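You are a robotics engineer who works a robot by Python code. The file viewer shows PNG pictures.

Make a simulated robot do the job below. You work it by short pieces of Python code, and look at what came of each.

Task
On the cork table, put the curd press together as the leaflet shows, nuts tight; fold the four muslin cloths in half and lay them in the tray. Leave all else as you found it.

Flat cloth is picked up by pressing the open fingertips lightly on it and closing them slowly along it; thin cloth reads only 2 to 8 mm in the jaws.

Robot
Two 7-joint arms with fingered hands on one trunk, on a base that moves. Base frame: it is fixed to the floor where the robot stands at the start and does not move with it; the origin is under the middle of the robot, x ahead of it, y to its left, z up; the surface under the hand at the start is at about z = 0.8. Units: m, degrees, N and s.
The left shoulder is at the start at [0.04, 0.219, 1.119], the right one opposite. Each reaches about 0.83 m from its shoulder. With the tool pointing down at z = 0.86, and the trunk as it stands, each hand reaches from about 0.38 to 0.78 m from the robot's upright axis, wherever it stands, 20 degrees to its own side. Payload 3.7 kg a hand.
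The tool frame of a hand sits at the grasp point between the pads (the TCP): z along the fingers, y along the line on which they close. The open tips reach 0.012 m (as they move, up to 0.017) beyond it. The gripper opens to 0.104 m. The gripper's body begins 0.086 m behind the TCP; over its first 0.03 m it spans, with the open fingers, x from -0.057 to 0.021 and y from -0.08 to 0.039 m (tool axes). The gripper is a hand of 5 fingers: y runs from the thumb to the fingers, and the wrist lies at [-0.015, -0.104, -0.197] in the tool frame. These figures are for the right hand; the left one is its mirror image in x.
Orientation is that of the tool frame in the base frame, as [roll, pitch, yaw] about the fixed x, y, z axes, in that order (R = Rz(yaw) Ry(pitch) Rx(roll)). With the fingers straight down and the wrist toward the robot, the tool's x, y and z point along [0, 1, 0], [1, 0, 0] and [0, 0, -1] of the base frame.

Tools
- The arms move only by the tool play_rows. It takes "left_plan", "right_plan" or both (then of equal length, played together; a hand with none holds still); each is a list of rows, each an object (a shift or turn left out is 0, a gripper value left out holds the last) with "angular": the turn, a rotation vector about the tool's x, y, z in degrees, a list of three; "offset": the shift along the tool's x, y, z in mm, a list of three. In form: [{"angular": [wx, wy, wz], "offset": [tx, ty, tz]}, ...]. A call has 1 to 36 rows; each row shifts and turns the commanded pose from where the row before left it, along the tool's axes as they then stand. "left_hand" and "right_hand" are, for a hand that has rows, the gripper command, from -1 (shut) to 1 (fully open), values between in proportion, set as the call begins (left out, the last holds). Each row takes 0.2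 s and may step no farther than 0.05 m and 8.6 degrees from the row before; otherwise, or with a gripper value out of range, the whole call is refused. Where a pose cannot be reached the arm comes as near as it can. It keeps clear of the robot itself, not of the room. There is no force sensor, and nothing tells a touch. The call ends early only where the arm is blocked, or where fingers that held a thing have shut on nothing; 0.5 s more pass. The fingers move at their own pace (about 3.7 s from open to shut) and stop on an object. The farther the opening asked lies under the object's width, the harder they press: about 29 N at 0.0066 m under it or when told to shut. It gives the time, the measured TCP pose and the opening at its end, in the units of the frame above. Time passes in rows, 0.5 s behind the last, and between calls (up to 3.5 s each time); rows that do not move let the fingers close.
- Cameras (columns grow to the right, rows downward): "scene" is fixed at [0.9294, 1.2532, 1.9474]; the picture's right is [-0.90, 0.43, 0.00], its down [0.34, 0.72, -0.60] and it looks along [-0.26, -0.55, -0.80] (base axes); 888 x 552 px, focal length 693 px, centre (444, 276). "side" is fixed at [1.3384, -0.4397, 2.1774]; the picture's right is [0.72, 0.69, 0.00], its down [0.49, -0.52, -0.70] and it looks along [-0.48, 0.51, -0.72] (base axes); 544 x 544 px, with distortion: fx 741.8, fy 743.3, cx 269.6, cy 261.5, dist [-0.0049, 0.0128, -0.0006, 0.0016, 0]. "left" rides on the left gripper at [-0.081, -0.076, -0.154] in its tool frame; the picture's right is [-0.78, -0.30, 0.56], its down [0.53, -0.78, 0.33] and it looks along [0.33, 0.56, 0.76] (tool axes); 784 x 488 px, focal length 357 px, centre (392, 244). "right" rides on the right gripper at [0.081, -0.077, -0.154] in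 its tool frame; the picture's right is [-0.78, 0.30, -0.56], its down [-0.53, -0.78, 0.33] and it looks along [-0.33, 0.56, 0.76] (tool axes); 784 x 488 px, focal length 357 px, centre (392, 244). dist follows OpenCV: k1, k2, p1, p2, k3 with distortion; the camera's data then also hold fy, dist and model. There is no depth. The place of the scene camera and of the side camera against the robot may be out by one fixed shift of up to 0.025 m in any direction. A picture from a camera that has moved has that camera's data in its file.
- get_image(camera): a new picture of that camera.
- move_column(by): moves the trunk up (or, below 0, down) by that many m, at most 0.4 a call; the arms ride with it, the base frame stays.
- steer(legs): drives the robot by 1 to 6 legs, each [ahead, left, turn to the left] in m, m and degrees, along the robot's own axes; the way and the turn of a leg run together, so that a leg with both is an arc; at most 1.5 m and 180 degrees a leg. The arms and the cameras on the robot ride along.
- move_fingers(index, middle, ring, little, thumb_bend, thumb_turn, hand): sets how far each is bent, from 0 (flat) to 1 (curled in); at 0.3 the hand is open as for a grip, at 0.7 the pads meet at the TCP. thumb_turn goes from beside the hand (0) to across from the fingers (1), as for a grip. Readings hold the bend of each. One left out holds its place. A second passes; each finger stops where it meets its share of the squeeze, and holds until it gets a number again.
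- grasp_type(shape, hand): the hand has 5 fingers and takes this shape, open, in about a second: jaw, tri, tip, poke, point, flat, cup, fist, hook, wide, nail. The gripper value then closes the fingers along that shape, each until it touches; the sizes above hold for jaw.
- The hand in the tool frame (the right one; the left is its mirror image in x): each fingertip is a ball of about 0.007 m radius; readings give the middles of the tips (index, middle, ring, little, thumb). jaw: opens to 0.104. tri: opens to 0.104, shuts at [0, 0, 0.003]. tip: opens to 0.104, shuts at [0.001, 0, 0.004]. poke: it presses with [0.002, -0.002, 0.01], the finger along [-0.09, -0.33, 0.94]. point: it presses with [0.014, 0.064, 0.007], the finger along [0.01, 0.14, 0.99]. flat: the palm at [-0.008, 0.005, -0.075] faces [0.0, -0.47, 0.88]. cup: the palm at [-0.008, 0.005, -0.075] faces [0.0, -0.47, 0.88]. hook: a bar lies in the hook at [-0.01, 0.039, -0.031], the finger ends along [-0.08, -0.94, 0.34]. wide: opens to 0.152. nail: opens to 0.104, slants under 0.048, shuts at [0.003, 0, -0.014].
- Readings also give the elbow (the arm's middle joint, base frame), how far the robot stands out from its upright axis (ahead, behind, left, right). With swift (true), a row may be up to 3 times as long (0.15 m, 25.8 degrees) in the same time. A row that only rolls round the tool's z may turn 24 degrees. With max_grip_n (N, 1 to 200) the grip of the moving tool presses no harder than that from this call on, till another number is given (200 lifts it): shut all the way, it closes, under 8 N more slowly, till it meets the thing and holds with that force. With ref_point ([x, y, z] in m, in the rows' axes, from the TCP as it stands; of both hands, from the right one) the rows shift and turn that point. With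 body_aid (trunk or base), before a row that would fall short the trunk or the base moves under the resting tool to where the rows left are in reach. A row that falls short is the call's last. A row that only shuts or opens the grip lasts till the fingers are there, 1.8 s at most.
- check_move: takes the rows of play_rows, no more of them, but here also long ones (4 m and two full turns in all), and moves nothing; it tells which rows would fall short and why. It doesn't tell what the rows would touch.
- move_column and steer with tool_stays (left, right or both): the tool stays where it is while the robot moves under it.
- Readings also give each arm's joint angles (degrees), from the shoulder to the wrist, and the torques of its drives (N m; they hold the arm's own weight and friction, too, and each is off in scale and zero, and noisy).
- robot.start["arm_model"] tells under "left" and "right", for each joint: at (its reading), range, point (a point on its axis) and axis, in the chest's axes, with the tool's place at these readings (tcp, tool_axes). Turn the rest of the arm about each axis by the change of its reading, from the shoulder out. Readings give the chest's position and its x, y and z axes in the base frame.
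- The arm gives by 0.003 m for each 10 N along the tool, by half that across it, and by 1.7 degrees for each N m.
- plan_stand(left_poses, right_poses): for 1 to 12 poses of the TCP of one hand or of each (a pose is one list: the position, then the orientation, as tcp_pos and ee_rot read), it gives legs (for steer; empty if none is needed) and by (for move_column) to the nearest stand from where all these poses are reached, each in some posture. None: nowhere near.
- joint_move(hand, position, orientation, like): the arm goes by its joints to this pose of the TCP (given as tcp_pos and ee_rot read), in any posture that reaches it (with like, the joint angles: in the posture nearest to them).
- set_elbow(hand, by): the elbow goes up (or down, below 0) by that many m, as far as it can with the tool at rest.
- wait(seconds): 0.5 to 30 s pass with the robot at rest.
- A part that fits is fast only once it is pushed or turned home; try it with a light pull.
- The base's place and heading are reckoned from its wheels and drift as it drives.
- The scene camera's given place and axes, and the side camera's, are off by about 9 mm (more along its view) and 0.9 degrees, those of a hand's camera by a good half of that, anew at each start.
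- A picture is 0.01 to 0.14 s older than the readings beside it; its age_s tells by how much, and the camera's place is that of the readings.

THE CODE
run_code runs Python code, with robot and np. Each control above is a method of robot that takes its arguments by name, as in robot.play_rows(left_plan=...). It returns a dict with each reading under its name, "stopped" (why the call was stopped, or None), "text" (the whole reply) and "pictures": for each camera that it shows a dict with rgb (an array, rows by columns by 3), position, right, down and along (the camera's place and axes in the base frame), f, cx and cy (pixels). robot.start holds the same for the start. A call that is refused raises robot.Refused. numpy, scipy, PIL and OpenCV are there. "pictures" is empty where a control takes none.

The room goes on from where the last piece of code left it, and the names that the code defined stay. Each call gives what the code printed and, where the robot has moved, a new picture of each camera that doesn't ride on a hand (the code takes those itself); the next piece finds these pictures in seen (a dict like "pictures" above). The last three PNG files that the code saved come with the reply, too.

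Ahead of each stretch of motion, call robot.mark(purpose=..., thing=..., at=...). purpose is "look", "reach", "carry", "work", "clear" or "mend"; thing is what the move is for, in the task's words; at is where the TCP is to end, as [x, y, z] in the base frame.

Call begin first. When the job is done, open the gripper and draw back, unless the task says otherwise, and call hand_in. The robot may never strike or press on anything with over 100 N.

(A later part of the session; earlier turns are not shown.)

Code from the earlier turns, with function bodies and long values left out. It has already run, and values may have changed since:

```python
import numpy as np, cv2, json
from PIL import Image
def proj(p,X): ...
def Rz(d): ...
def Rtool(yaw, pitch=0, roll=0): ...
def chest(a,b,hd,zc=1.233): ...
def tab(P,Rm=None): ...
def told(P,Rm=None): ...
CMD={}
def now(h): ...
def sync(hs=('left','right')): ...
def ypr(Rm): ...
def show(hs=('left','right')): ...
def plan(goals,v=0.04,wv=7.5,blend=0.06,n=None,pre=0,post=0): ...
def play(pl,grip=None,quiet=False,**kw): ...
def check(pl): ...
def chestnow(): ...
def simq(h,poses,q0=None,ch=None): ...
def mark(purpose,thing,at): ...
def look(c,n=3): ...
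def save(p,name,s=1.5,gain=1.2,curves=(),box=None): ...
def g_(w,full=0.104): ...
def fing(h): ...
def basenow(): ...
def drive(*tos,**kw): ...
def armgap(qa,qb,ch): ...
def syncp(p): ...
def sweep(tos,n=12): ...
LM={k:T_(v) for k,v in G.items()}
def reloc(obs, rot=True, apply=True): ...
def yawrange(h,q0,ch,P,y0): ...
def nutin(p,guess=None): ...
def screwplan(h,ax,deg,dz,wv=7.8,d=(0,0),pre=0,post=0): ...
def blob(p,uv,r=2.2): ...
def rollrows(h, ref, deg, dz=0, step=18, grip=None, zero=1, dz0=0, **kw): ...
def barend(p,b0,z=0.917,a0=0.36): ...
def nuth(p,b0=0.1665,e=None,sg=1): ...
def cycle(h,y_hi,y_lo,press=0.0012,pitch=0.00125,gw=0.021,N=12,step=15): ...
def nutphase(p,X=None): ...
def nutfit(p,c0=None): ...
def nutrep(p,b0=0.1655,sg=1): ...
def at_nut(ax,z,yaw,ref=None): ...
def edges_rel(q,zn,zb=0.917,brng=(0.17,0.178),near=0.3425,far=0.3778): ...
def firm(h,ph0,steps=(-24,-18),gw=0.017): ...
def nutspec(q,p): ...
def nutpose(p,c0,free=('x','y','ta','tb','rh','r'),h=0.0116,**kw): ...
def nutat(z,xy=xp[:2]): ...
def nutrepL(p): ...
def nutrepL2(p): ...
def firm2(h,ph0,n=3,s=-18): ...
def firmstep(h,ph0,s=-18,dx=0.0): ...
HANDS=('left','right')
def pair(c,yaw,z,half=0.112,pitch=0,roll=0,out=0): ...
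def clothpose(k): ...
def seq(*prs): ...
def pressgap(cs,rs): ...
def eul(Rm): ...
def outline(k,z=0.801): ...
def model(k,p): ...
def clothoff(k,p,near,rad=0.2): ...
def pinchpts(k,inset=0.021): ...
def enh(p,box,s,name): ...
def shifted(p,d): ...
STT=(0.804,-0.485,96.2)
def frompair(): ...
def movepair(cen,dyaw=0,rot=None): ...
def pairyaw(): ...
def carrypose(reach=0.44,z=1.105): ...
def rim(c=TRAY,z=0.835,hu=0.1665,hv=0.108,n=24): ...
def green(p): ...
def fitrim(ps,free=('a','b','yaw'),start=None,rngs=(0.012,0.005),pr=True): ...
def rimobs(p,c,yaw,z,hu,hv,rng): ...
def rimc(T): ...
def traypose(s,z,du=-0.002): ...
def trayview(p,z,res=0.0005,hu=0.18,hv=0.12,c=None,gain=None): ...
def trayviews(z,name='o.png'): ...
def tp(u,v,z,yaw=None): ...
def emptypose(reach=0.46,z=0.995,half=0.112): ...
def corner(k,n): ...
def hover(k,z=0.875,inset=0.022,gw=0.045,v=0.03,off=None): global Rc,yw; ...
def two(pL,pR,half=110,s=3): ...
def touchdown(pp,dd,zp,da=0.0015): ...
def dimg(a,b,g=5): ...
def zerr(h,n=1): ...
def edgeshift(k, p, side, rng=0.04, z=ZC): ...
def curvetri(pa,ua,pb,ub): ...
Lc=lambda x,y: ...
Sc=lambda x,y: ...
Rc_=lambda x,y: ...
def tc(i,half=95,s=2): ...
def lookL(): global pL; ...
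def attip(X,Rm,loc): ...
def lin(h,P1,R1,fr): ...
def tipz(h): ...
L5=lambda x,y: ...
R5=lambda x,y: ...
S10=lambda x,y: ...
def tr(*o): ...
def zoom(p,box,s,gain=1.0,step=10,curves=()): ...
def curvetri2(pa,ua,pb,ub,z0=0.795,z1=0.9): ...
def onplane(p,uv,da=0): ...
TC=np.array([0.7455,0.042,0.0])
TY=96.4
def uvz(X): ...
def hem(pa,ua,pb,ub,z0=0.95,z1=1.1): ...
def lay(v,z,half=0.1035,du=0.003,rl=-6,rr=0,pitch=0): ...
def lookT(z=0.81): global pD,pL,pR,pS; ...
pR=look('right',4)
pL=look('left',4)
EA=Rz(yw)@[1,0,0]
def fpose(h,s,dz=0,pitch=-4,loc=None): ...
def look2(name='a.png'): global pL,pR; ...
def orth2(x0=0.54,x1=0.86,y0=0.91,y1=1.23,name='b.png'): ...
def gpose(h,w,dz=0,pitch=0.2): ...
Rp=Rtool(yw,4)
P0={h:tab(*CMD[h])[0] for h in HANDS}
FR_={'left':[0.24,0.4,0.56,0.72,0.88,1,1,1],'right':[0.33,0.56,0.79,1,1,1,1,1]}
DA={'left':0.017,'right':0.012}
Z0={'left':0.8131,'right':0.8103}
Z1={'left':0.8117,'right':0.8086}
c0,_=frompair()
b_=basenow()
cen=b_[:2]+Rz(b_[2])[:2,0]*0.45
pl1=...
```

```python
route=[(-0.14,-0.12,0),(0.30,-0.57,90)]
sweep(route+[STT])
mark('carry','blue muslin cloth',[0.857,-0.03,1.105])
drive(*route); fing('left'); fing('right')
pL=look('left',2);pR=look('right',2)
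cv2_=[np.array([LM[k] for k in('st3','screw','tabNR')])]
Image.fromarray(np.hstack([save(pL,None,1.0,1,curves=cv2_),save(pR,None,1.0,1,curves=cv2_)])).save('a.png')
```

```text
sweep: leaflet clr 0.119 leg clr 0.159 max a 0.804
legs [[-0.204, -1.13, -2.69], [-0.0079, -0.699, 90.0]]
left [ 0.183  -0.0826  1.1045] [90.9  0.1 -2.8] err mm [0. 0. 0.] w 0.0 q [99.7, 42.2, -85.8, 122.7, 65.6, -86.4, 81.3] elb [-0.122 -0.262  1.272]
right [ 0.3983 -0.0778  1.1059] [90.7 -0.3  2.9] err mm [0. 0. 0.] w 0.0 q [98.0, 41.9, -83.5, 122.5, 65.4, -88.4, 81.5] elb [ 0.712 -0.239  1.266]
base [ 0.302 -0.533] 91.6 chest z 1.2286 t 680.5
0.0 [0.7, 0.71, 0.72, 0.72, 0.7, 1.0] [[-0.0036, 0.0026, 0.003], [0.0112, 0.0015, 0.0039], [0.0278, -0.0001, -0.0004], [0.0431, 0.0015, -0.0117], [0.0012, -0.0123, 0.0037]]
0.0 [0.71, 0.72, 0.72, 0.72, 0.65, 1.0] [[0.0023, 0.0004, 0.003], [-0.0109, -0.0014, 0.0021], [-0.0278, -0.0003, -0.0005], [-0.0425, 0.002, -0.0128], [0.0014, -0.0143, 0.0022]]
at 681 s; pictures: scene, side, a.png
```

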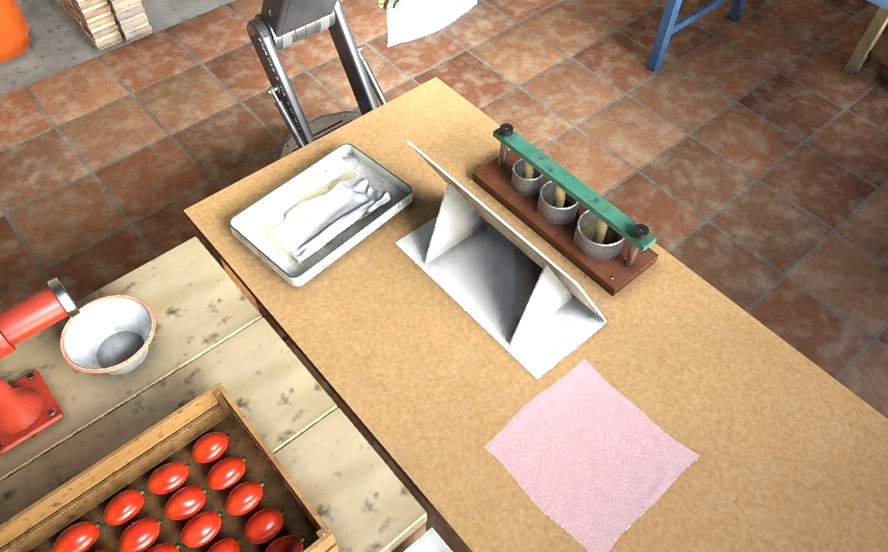

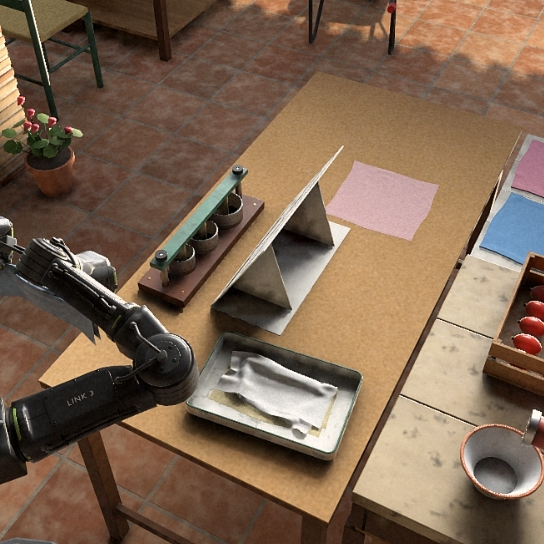

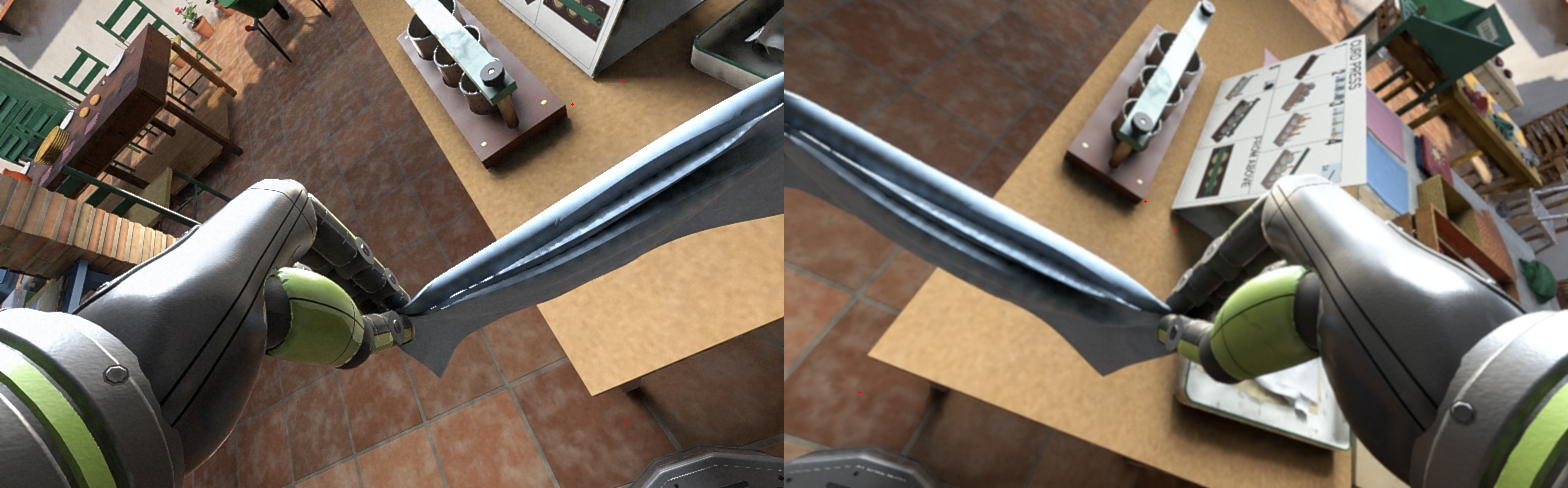

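```python
reloc([(pL,LM['st3'],(592,77)),(pL,LM['screw'],(543,102)),(pL,LM['tabNR'],(592,395)),(pR,LM['tabNR'],(84,354)),(pR,LM['st3'],(388,207)),(pR,LM['screw'],(355,181))])
sync(); print(basenow()); sweep([STT]); drive(STT)
pL=look('left',3);pR=look('right',3)
cv_=[np.array([LM[k] for k in('st1','st2','st3','pink','tabFR','ltop')])]
Image.fromarray(np.hstack([save(pL,None,1.0,1,curves=cv_),save(pR,None,1.0,1,curves=cv_)])).save('a.png')
for k in('st1','st2','st3','pink','tabFR','ltop'): print(k,proj(pL,LM[k]).round(0),proj(pR,LM[k]).round(0))
```

```text
reloc [ 24.17 -36.06  -1.07] res px [-0.2  0.5  1.5 -1.3  0.3  0.1 -0.4 -0.2 -1.  -0.2  1.5 -2.3]
[ 0.31093244 -0.56557108 90.52045744]
sweep: leaflet clr 0.18 leg clr 0.166 max a 0.804
legs [[0.0516, -0.4971, 5.68]]
left [ 0.6406 -0.0485  1.1043] [95.6 -0.  -2.8] err mm [0. 0. 0.] w 0.0 q [99.7, 42.2, -85.8, 122.7, 65.6, -86.4, 81.3] elb [ 0.352 -0.251  1.272]
right [ 0.8547 -0.026   1.1061] [95.4 -0.3  2.8] err mm [0. 0. 0.] w 0.0 q [98.0, 41.9, -83.5, 122.5, 65.4, -88.4, 81.5] elb [ 1.181 -0.161  1.266]
base [ 0.803 -0.489] 95.9 chest z 1.2283 t 684.2
st1 [[477. 195.]] [[247. 157.]]
st2 [[412.  49.]] [[367.  41.]]
st3 [[376. 249.]] [[120.  64.]]
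pink [[475.  -8.]] [[428.  86.]]
tabFR [[1025.  384.]] [[280. 541.]]
ltop [[354.  97.]] [[264. -43.]]
at 685 s; pictures: scene, side, a.png
```

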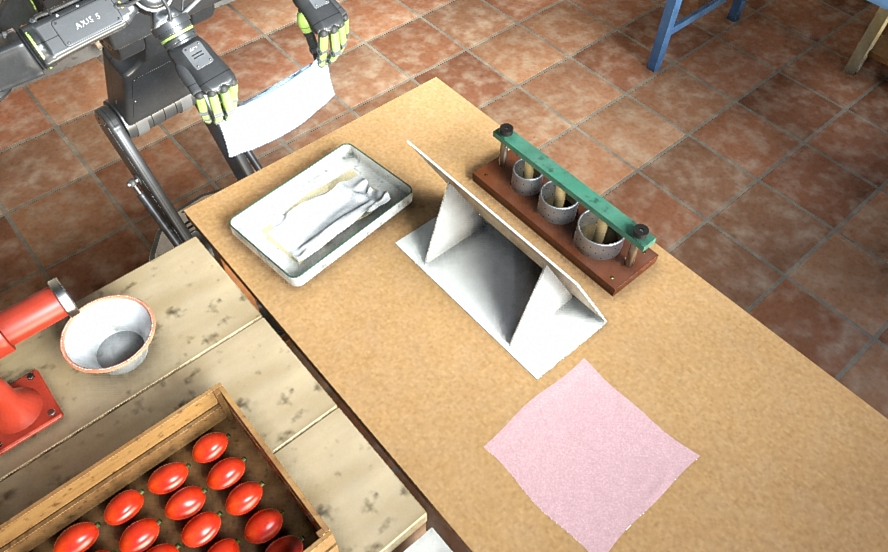

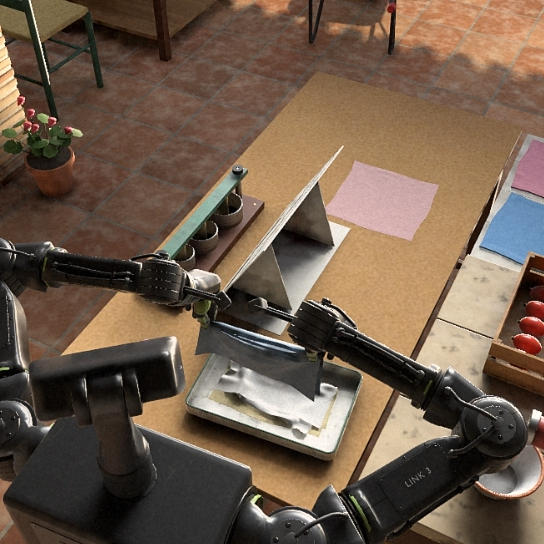

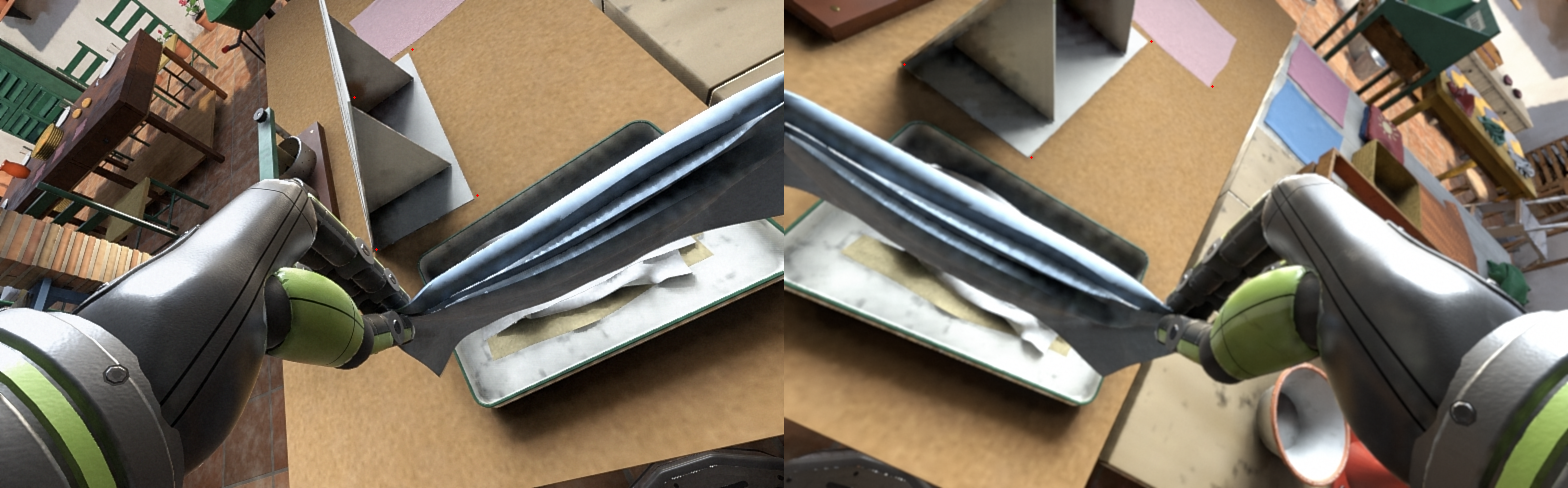

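```python
pL=look('left',4);pR=look('right',4);pS=look('scene',10);pD=look('side',10)
reloc([(pL,LM['st1'],(473,198)),(pL,LM['st2'],(408,54)),(pR,LM['st1'],(245,155)),(pR,LM['st2'],(364,39)),(pR,LM['pink'],(425,85)),(pR,LM['st3'],(117,64))])
sync();syncp(pR);syncp(pL); show()
a1=fitrim([pR]);a2=fitrim([pL]); print(TC,TY)
Image.fromarray(np.hstack([zoom(pS,(200,20,350,170),5,0.35),zoom(pD,(175,280,325,430),5,1.6)])).save('b.png')
Image.fromarray(np.hstack([save(pL,None,1.0,1.3),save(pR,None,1.0,1.3)])).save('a.png')
```

```text
reloc [ 4.63  2.39 -0.48] res px [ 2.  -1.1  0.9 -3.1 -0.4  0.6 -0.1 -0.5  0.2 -0.9 -1.3 -1.3]
left [ 0.6424 -0.0473  1.1043] [95.1 -0.  -2.8] err mm [-2.2  1.1 -0.2] w 0.0 q [99.7, 42.2, -85.8, 122.7, 65.6, -86.4, 81.3] elb [ 0.352 -0.248  1.272]
right [ 0.8566 -0.0265  1.1061] [95.  -0.3  2.8] err mm [-2.5 -0.8 -0. ] w 0.0 q [98.0, 41.9, -83.5, 122.5, 65.4, -88.4, 81.5] elb [ 1.181 -0.164  1.266]
base [ 0.801 -0.489] 95.4 chest z 1.2283 t 684.2
['right'] {'a': 0.7439, 'b': 0.0383, 'yaw': 96.0689} n 102 inl 66 ends 16
['left'] {'a': 0.7415, 'b': 0.0392, 'yaw': 96.4375} n 111 inl 107 ends 16
[0.7455 0.042  0.    ] 96.4
at 685 s; pictures: b.png, a.png
```

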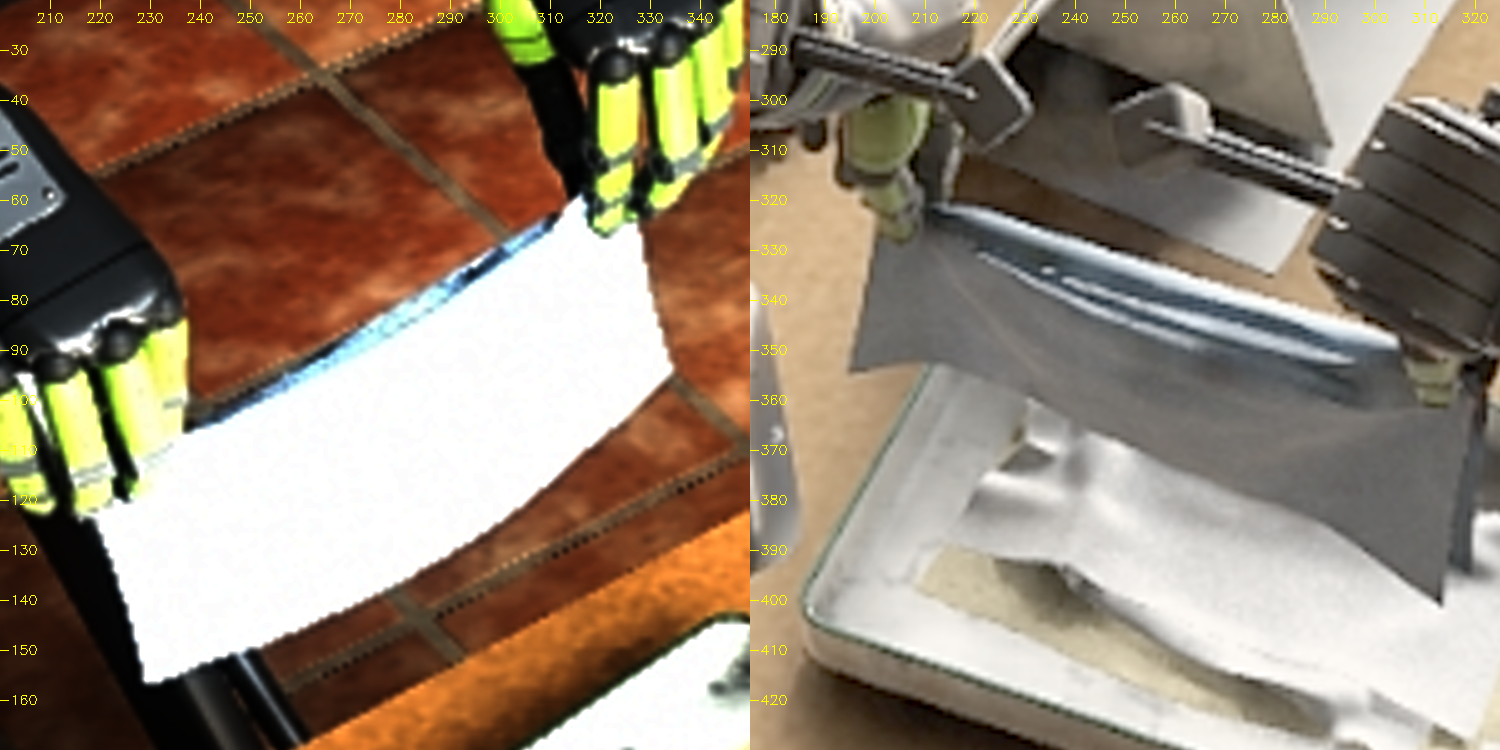

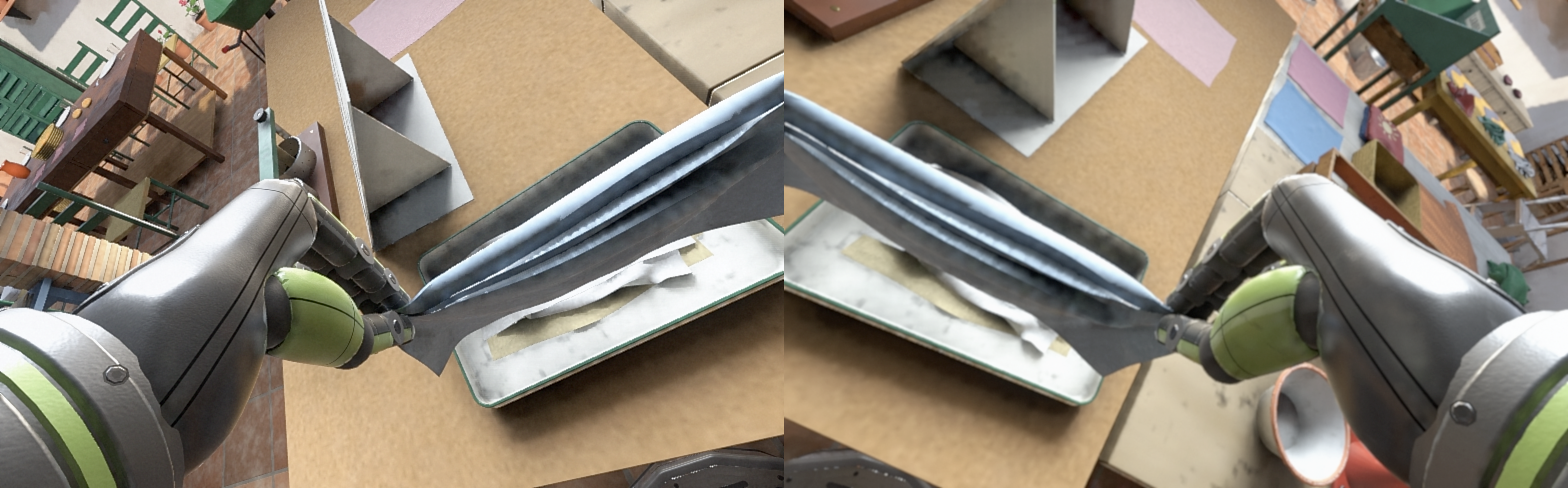

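```python
TC=np.array([0.7427,0.039,0.0]);TY=96.3;V=Rz(TY)@[1,0,0];U=-Rz(TY)@[0,1,0]
print('hands',uvz(now('left')[0]),uvz(now('right')[0]))
for nm,o in dict(NR=[(pD,(313,401)),(pR,(319,375))],N=[(pD,(195,354.5)),(pL,(440,377))],FR=[(pD,(319,394)),(pS,(229,157))],wFR=[(pL,(692,274)),(pR,(259,355))]).items():
    X,e=tr(*o); print(nm,uvz(X),e)
print('near hem'); hem(pL,[(470,331),(540,300),(600,272),(680,238),(730,222)],pD,[(195,354.5),(212,353),(230,359),(260,374),(290,385),(313,401)])
for dv in (0,0.01): print('far',dv,[onplane(pS,uv,dv) for uv in [(229,157),(255,149),(280,138),(305,122),(335,94)]])
```

```text
hands [-0.109 -0.075  1.104] [ 0.106 -0.078  1.106]
NR [ 0.12  -0.101  0.987] [0.0013, 0.0013]
N [-0.129 -0.098  1.01 ] [0.0015, 0.0015]
FR [ 0.129 -0.089  1.   ] [0.0013, 0.0013]
wFR [ 0.099 -0.07   0.795] [0.0015, 0.0015]
near hem
  [-0.098 -0.074  0.998] 0.1
  [-0.041 -0.079  0.999] 0.1
  [ 0.004 -0.076  0.983] 0.0
  [ 0.055 -0.083  0.99 ] 0.0
  [ 0.082 -0.088  0.99 ] 0.0
far 0 [(-0.03, -0.092), (0.026, -0.109), (0.085, -0.118), (0.149, -0.116), (0.232, -0.093)]
far 0.01 [(-0.034, -0.082), (0.021, -0.099), (0.079, -0.108), (0.143, -0.106), (0.225, -0.083)]
at 685 s; pictures: none, as the robot has not moved
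```

```python
def lay2(v,z,pitch=0): return lay(v,z,half=0.1085,du=0.0,rl=-3,rr=3,pitch=pitch)
mark('carry','blue muslin cloth',lay2(0.044,0.842)['right'][0])
pl1=plan(seq(lay2(-0.064,0.99),lay2(-0.060,0.931)),v=0.018,post=1); print(len(pl1['left']),check(pl1)[:40])
play(pl1,max_grip_n=14,quiet=True)
pl1=plan(seq(lay2(-0.047,0.917),lay2(-0.02,0.889,-2),lay2(0.01,0.863,-6),lay2(0.042,0.843,-10)),v=0.011,wv=2.5,blend=0.015); print(len(pl1['left']),check(pl1)[:40])
play(pl1,max_grip_n=14)
lookT()
```

```text
13 every row is in reach
left fingertips at
15 every row is in reach
left fingertips at
left [0.6294 0.07   0.8433] [96.3 -9.7 -2.7] err mm [-0.8  1.2  0.3] w 0.0 q [74.9, 27.2, -98.9, 78.2, 54.3, -56.1, 66.9] elb [ 0.419 -0.205  1.151]
right [0.8449 0.0919 0.8428] [96.2 -9.8  3.1] err mm [-1.1 -0.7 -0.2] w 0.0 q [73.6, 26.8, -96.8, 77.6, 54.1, -56.2, 64.6] elb [ 1.108 -0.138  1.145]
base [ 0.801 -0.489] 95.4 chest z 1.229 t 691.3
at 691 s; pictures: scene, side, b.png, a.png
```

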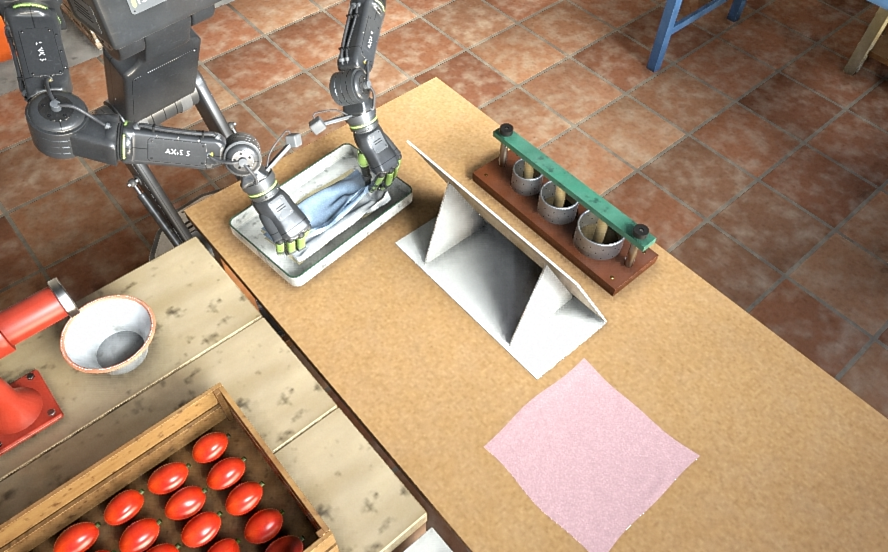

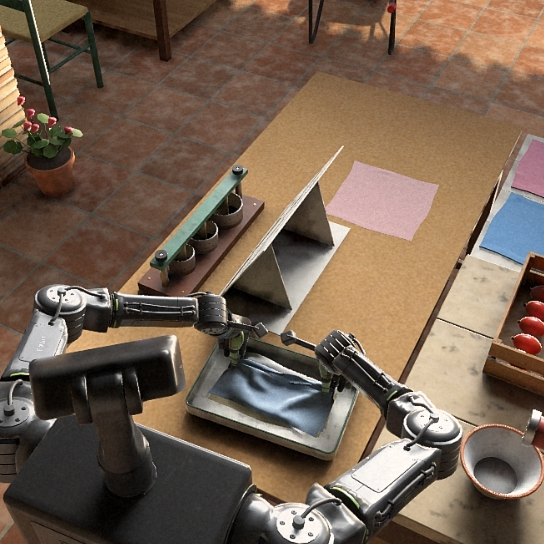

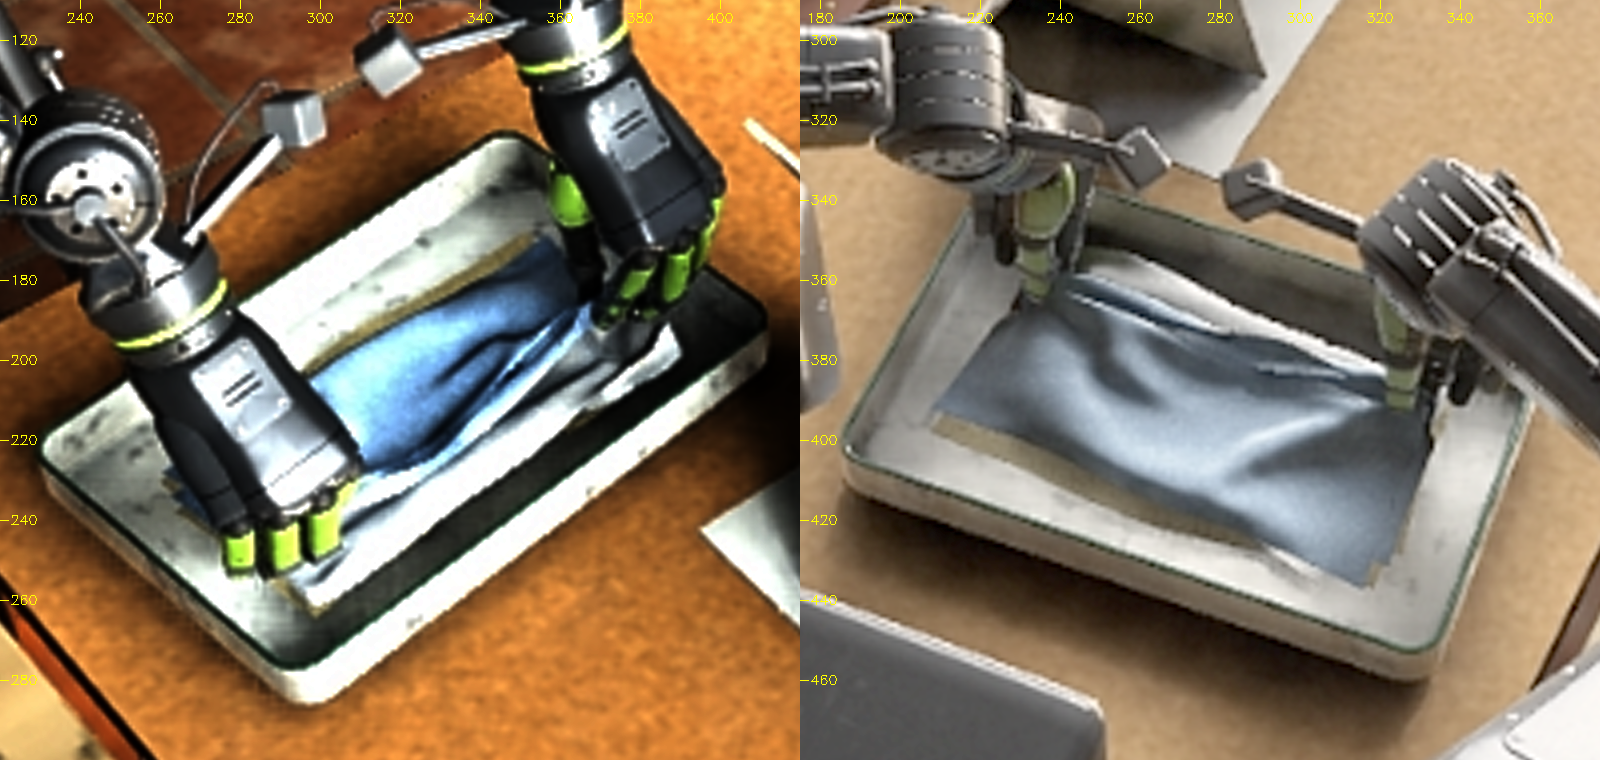

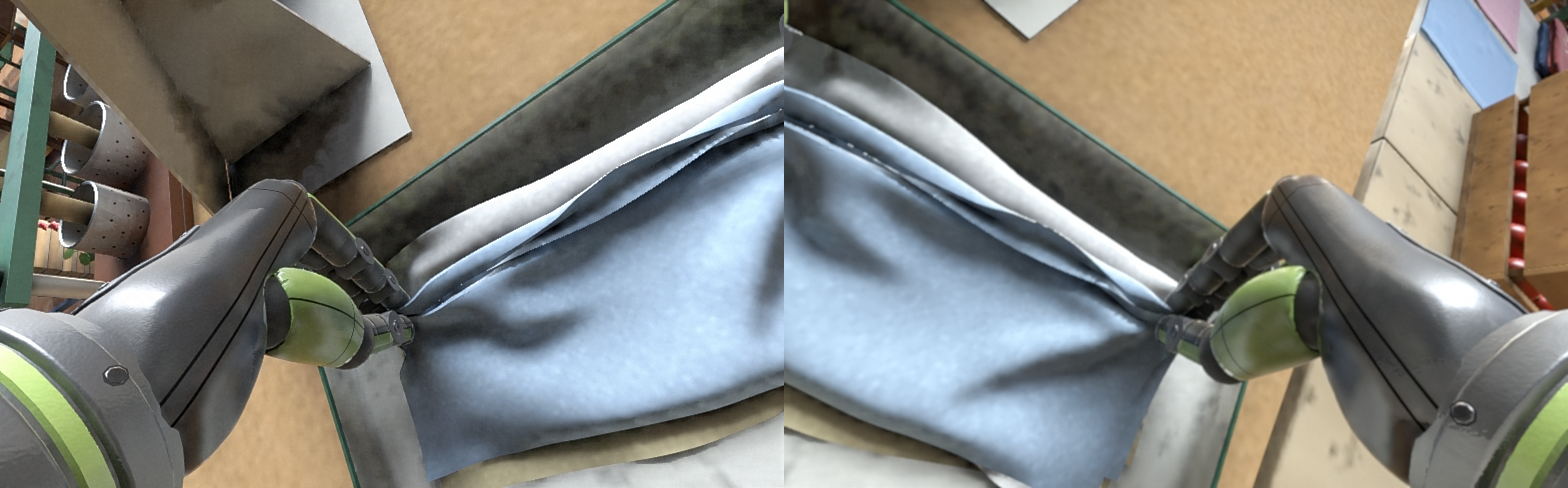

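```python
mark('clear','blue muslin cloth',lay(0.02,0.96)['right'][0])
pl1=plan(seq(lay2(0.054,0.846,-10),lay2(0.06,0.875,-8),lay(0.02,0.96,half=0.112,du=0,rl=0)),v=0.014,blend=0.012,pre=3); print(len(pl1['left']),check(pl1)[:30])
play(pl1,grip={h:g_(0.03) for h in HANDS},max_grip_n=14)
pL=look('left',4);pR=look('right',4);pS=look('scene',6);pD=look('side',6)
trayviews(0.815)
Image.fromarray(np.hstack([save(pL,None,1.0,1.0),save(pR,None,1.0,1.0)])).save('a.png')
```

```text
15 every row is in reach
left fin
left [0.6285 0.0476 0.9597] [96.5 -0.1  0.3] err mm [-0.6  1.  -0.3] w 0.0295 q [85.8, 34.8, -97.2, 100.9, 48.2, -69.9, 77.1] elb [ 0.383 -0.218  1.205]
right [0.8511 0.0701 0.9596] [96.1  0.1  0.1] err mm [-0.7 -1.  -0.4] w 0.0313 q [84.2, 34.9, -95.1, 100.7, 47.5, -69.6, 75.0] elb [ 1.148 -0.144  1.198]
base [ 0.801 -0.489] 95.4 chest z 1.2269 t 695.6
at 696 s; pictures: scene, side, o.png, a.png
```

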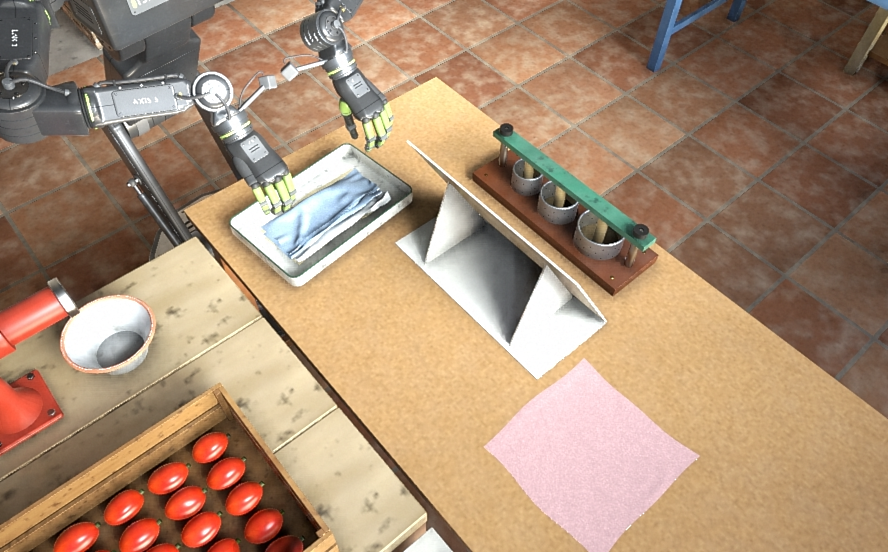

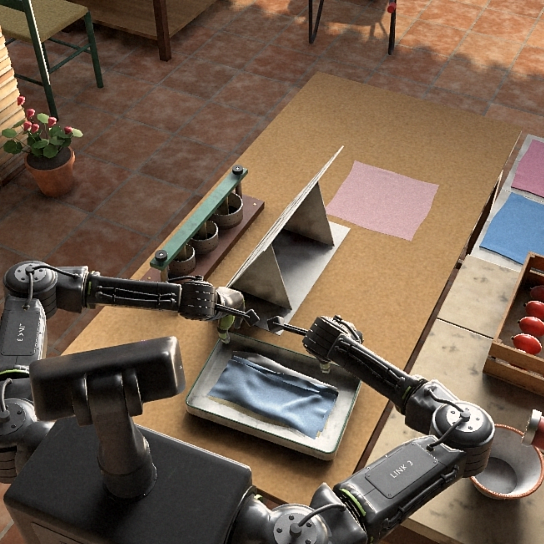

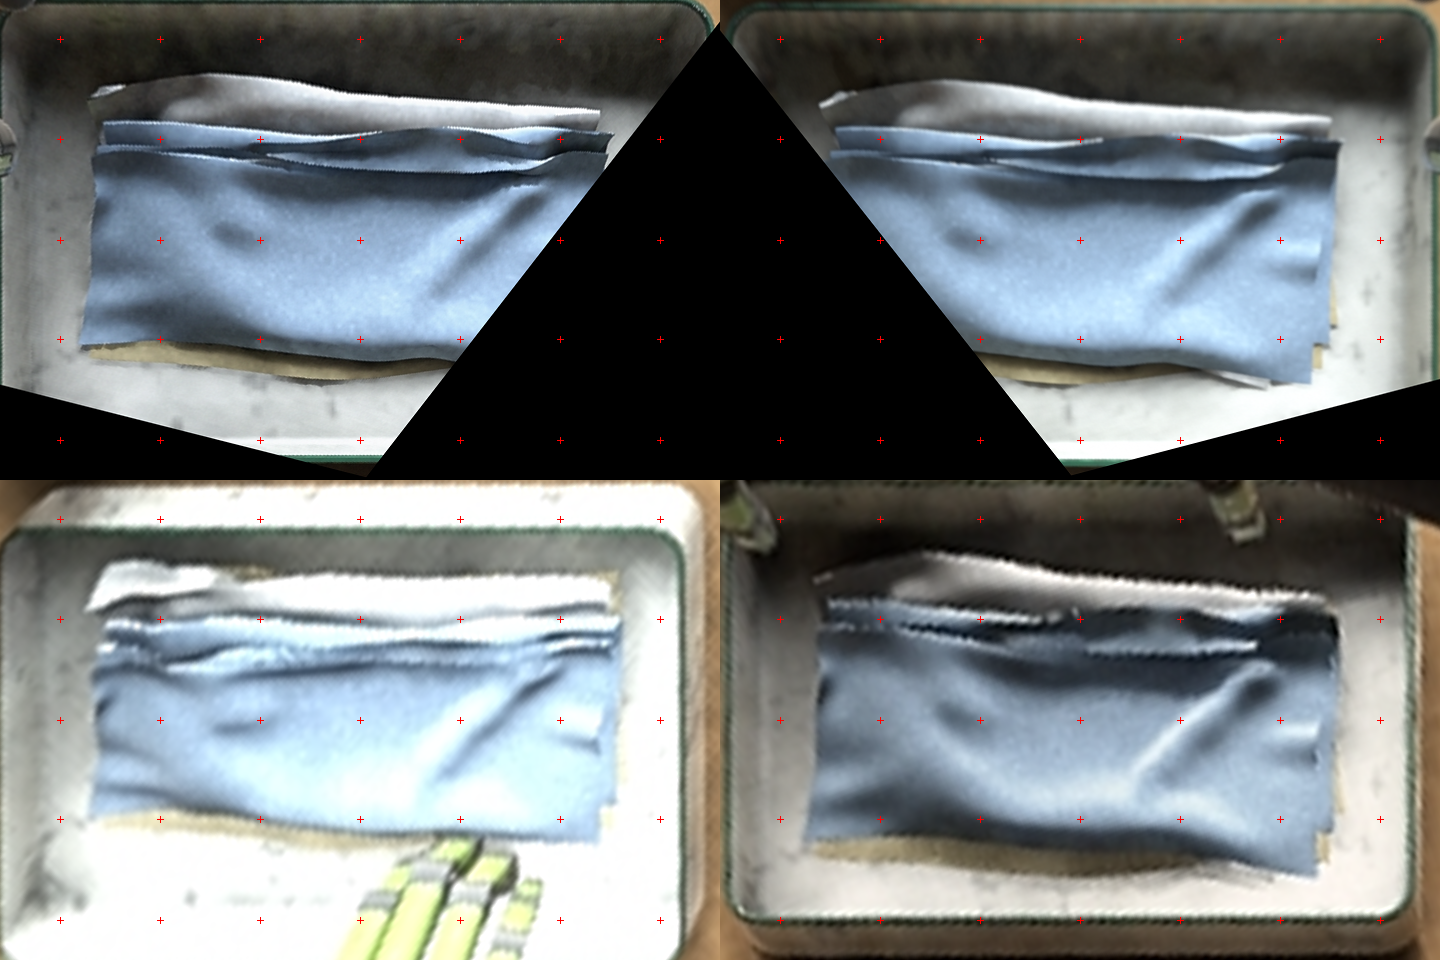

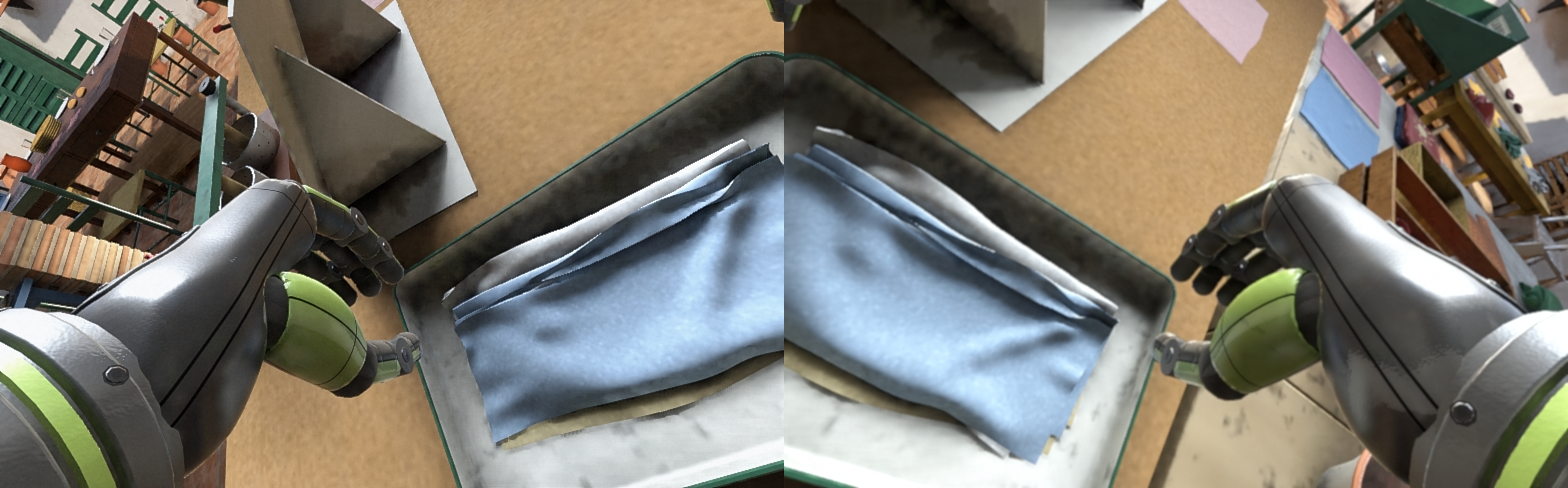

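```python
pp=pinchpts('pink',0.022); print(pp,clothpose('pink'))
mark('reach','pink muslin cloth',pp['left']+[-0.028,0,0.812])
play(plan(seq(emptypose()),v=0.03),grip={h:g_(0.05) for h in HANDS},quiet=True)
route=[(0.30,-0.57,90),(-0.14,-0.12,0),(-0.10,0.88,0)]
sweep(route); drive(*route)
pL=look('left',3);pR=look('right',3)
cv_=[np.array([corner('pink',n) for n in('nr','nl','fl','fr')]+[LM['st2']])]
Image.fromarray(np.hstack([save(pL,None,1.0,1,curves=cv_),save(pR,None,1.0,1,curves=cv_)])).save('a.png')
```

```text
{'right': array([0.70740136, 0.66477104, 0.        ]), 'left': array([0.70054321, 0.88222108, 0.        ])} (array([0.70225, 0.773  ]), np.float64(1.858180792812707))
sweep: leaflet clr 0.15 leg clr 0.165 max a 0.801
legs [[-0.0569, 0.5044, -5.44], [0.0079, 0.699, -90.0], [0.04, 1.0, 0.0]]
left [0.4471 0.9532 0.9946] [-4.7 -0.2  0.1] err mm [0. 0. 0.] w 0.0497 q [89.1, 39.7, -96.2, 121.9, 48.7, -81.1, 87.1] elb [0.307 1.269 1.223]
right [0.4266 0.731  0.9942] [-4.6 -0.2 -0. ] err mm [0. 0. 0.] w 0.0493 q [87.5, 42.4, -94.6, 123.3, 48.0, -81.4, 85.4] elb [0.231 0.447 1.216]
base [-0.024  0.886] -4.6 chest z 1.2284 t 709.8
at 710 s; pictures: scene, side, a.png
```

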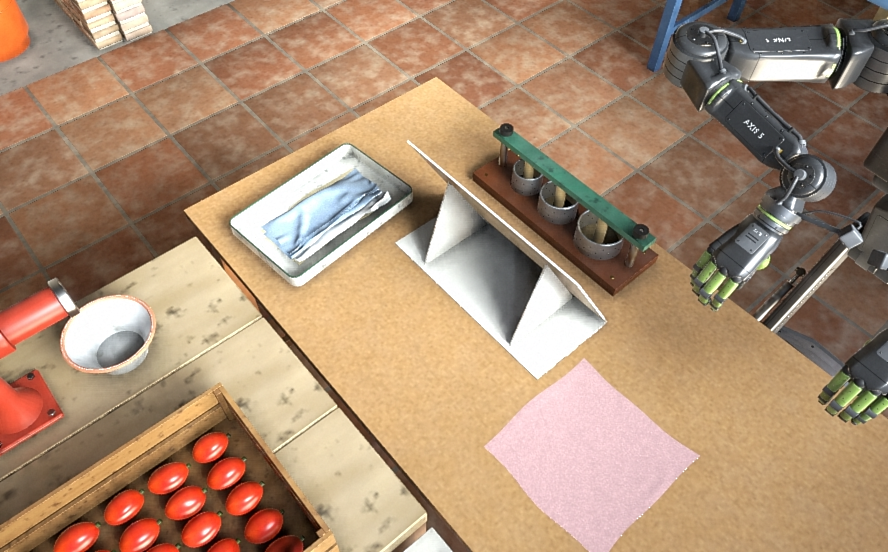

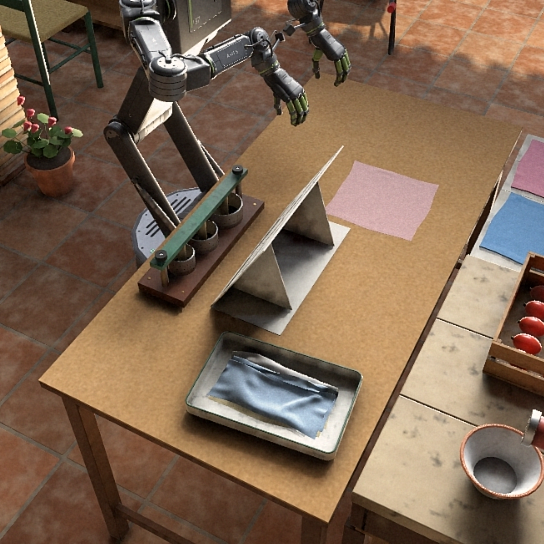

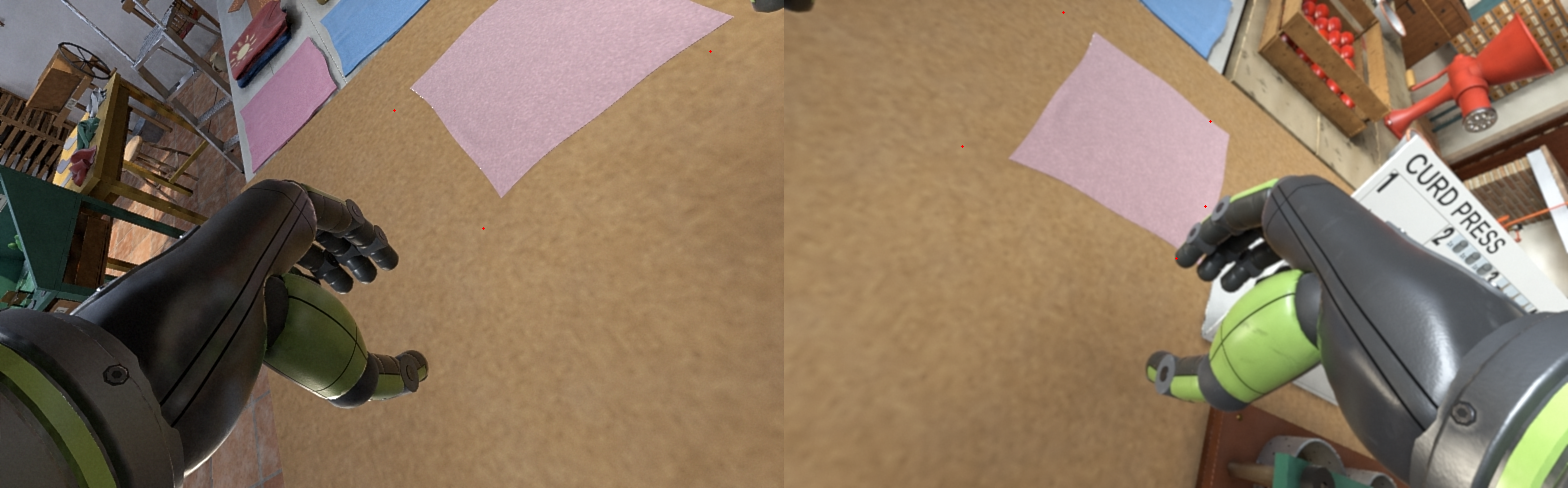

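```python
reloc([(pL,corner('pink','nl'),(501,198)),(pL,corner('pink','fl'),(410,89)),(pL,corner('pink','nr'),(733,16)),(pR,corner('pink','nl'),(225,158)),(pR,corner('pink','fl'),(309,33)),(pR,corner('pink','fr'),(445,134))])
sync(); show()
st=(0.045,0.92,0); ch=chest(*st,1.228)
for sh in (0,0.06,0.09,0.12):
    poses=[told(pp['right']+[da,sh,z],Rtool(2,pt)) for da,z,pt in [(-0.15,0.95,0),(-0.05,0.87,-4),(-0.028,0.812,-4),(-0.005,0.81,-1),(-0.01,0.81,4),(-0.015,0.93,4)]]
    s=simq('right',poses,ch=ch); print(sh,round(max(x[1] for x in s),4),[round(x[2],3) for x in s],s[3][0].round(0))
sweep([st]);
```

```text
reloc [-9.05 35.17  0.74] res px [ 1.8  0.4 -0.9 -2.3  5.  -0.6 -2.5 -2.6  0.4 -6.9 -0.3 -3.7]
left [0.4295 0.9877 0.9946] [-3.9 -0.2  0.1] err mm [0. 0. 0.] w 0.0497 q [89.1, 39.7, -96.2, 121.9, 48.7, -81.1, 87.1] elb [0.285 1.301 1.223]
right [0.4119 0.7652 0.9942] [-3.8 -0.2  0. ] err mm [0. 0. 0.] w 0.0493 q [87.5, 42.4, -94.6, 123.3, 48.0, -81.4, 85.4] elb [0.22  0.478 1.216]
base [-0.04   0.915] -3.8 chest z 1.2284 t 709.8
0 0.0001 [np.float64(0.002), np.float64(-0.01), np.float64(-0.023), np.float64(-0.027), np.float64(-0.023), np.float64(-0.01)] [  71.   30. -100.   52.   65.  -33.   38.]
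0.06 0.0001 [np.float64(0.051), np.float64(0.047), np.float64(0.034), np.float64(0.032), np.float64(0.033), np.float64(0.047)] [ 71.  25. -99.  53.  57. -37.  48.]
0.09 0.0001 [np.float64(0.08), np.float64(0.077), np.float64(0.061), np.float64(0.056), np.float64(0.06), np.float64(0.077)] [ 71.  21. -99.  53.  55. -39.  51.]
0.12 0.0001 [np.float64(0.109), np.float64(0.104), np.float64(0.084), np.float64(0.08), np.float64(0.083), np.float64(0.107)] [ 71.  18. -99.  51.  53. -41.  53.]
sweep: leaflet clr 0.127 leg clr 0.788 max a 0.045
at 710 s; pictures: none, as the robot has not moved
```

```python
drive(st)
yw=1.8; EA=Rz(yw)@[1,0,0]
pl1=plan({'left':[([0.60,0.97,0.93],Rtool(yw,-2)),(pp['left']-EA*0.032+[0,0.003,0.868],Rtool(yw,-4))],'right':[([0.475,0.735,0.995],Rtool(yw))]},v=0.026)
oL=simq('left',pl1['left']);oR=simq('right',pl1['right']); ch=chestnow()
print(len(pl1['left']),check(pl1)[:30],'clr',round(min(x[2] for x in oL),3),round(min(x[2] for x in oR),3),'gap',round(min(armgap(a[0],b[0],ch) for a,b in zip(oR,oL)),3))
pL=look('left',3);pR=look('right',3)
Image.fromarray(np.hstack([save(pL,None,1.0,1,curves=cv_),save(pR,None,1.0,1,curves=cv_)])).save('a.png')
```

```text
legs [[0.0852, 0.0082, 3.81]]
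left [0.5074 1.0258 0.9941] [-0.1 -0.3 -0. ] err mm [0. 0. 0.] w 0.0497 q [89.1, 39.8, -96.2, 122.0, 48.7, -81.1, 87.2] elb [0.341 1.327 1.223]
right [0.5047 0.8025 0.9934] [-0.  -0.2  0. ] err mm [0. 0. 0.] w 0.0493 q [87.5, 42.4, -94.6, 123.4, 48.0, -81.4, 85.5] elb [0.332 0.502 1.216]
base [0.046 0.916] -0.3 chest z 1.2283 t 711.6
12 every row is in reach
left fin clr 0.154 0.083 gap 0.009
at 712 s; pictures: scene, side, a.png
```

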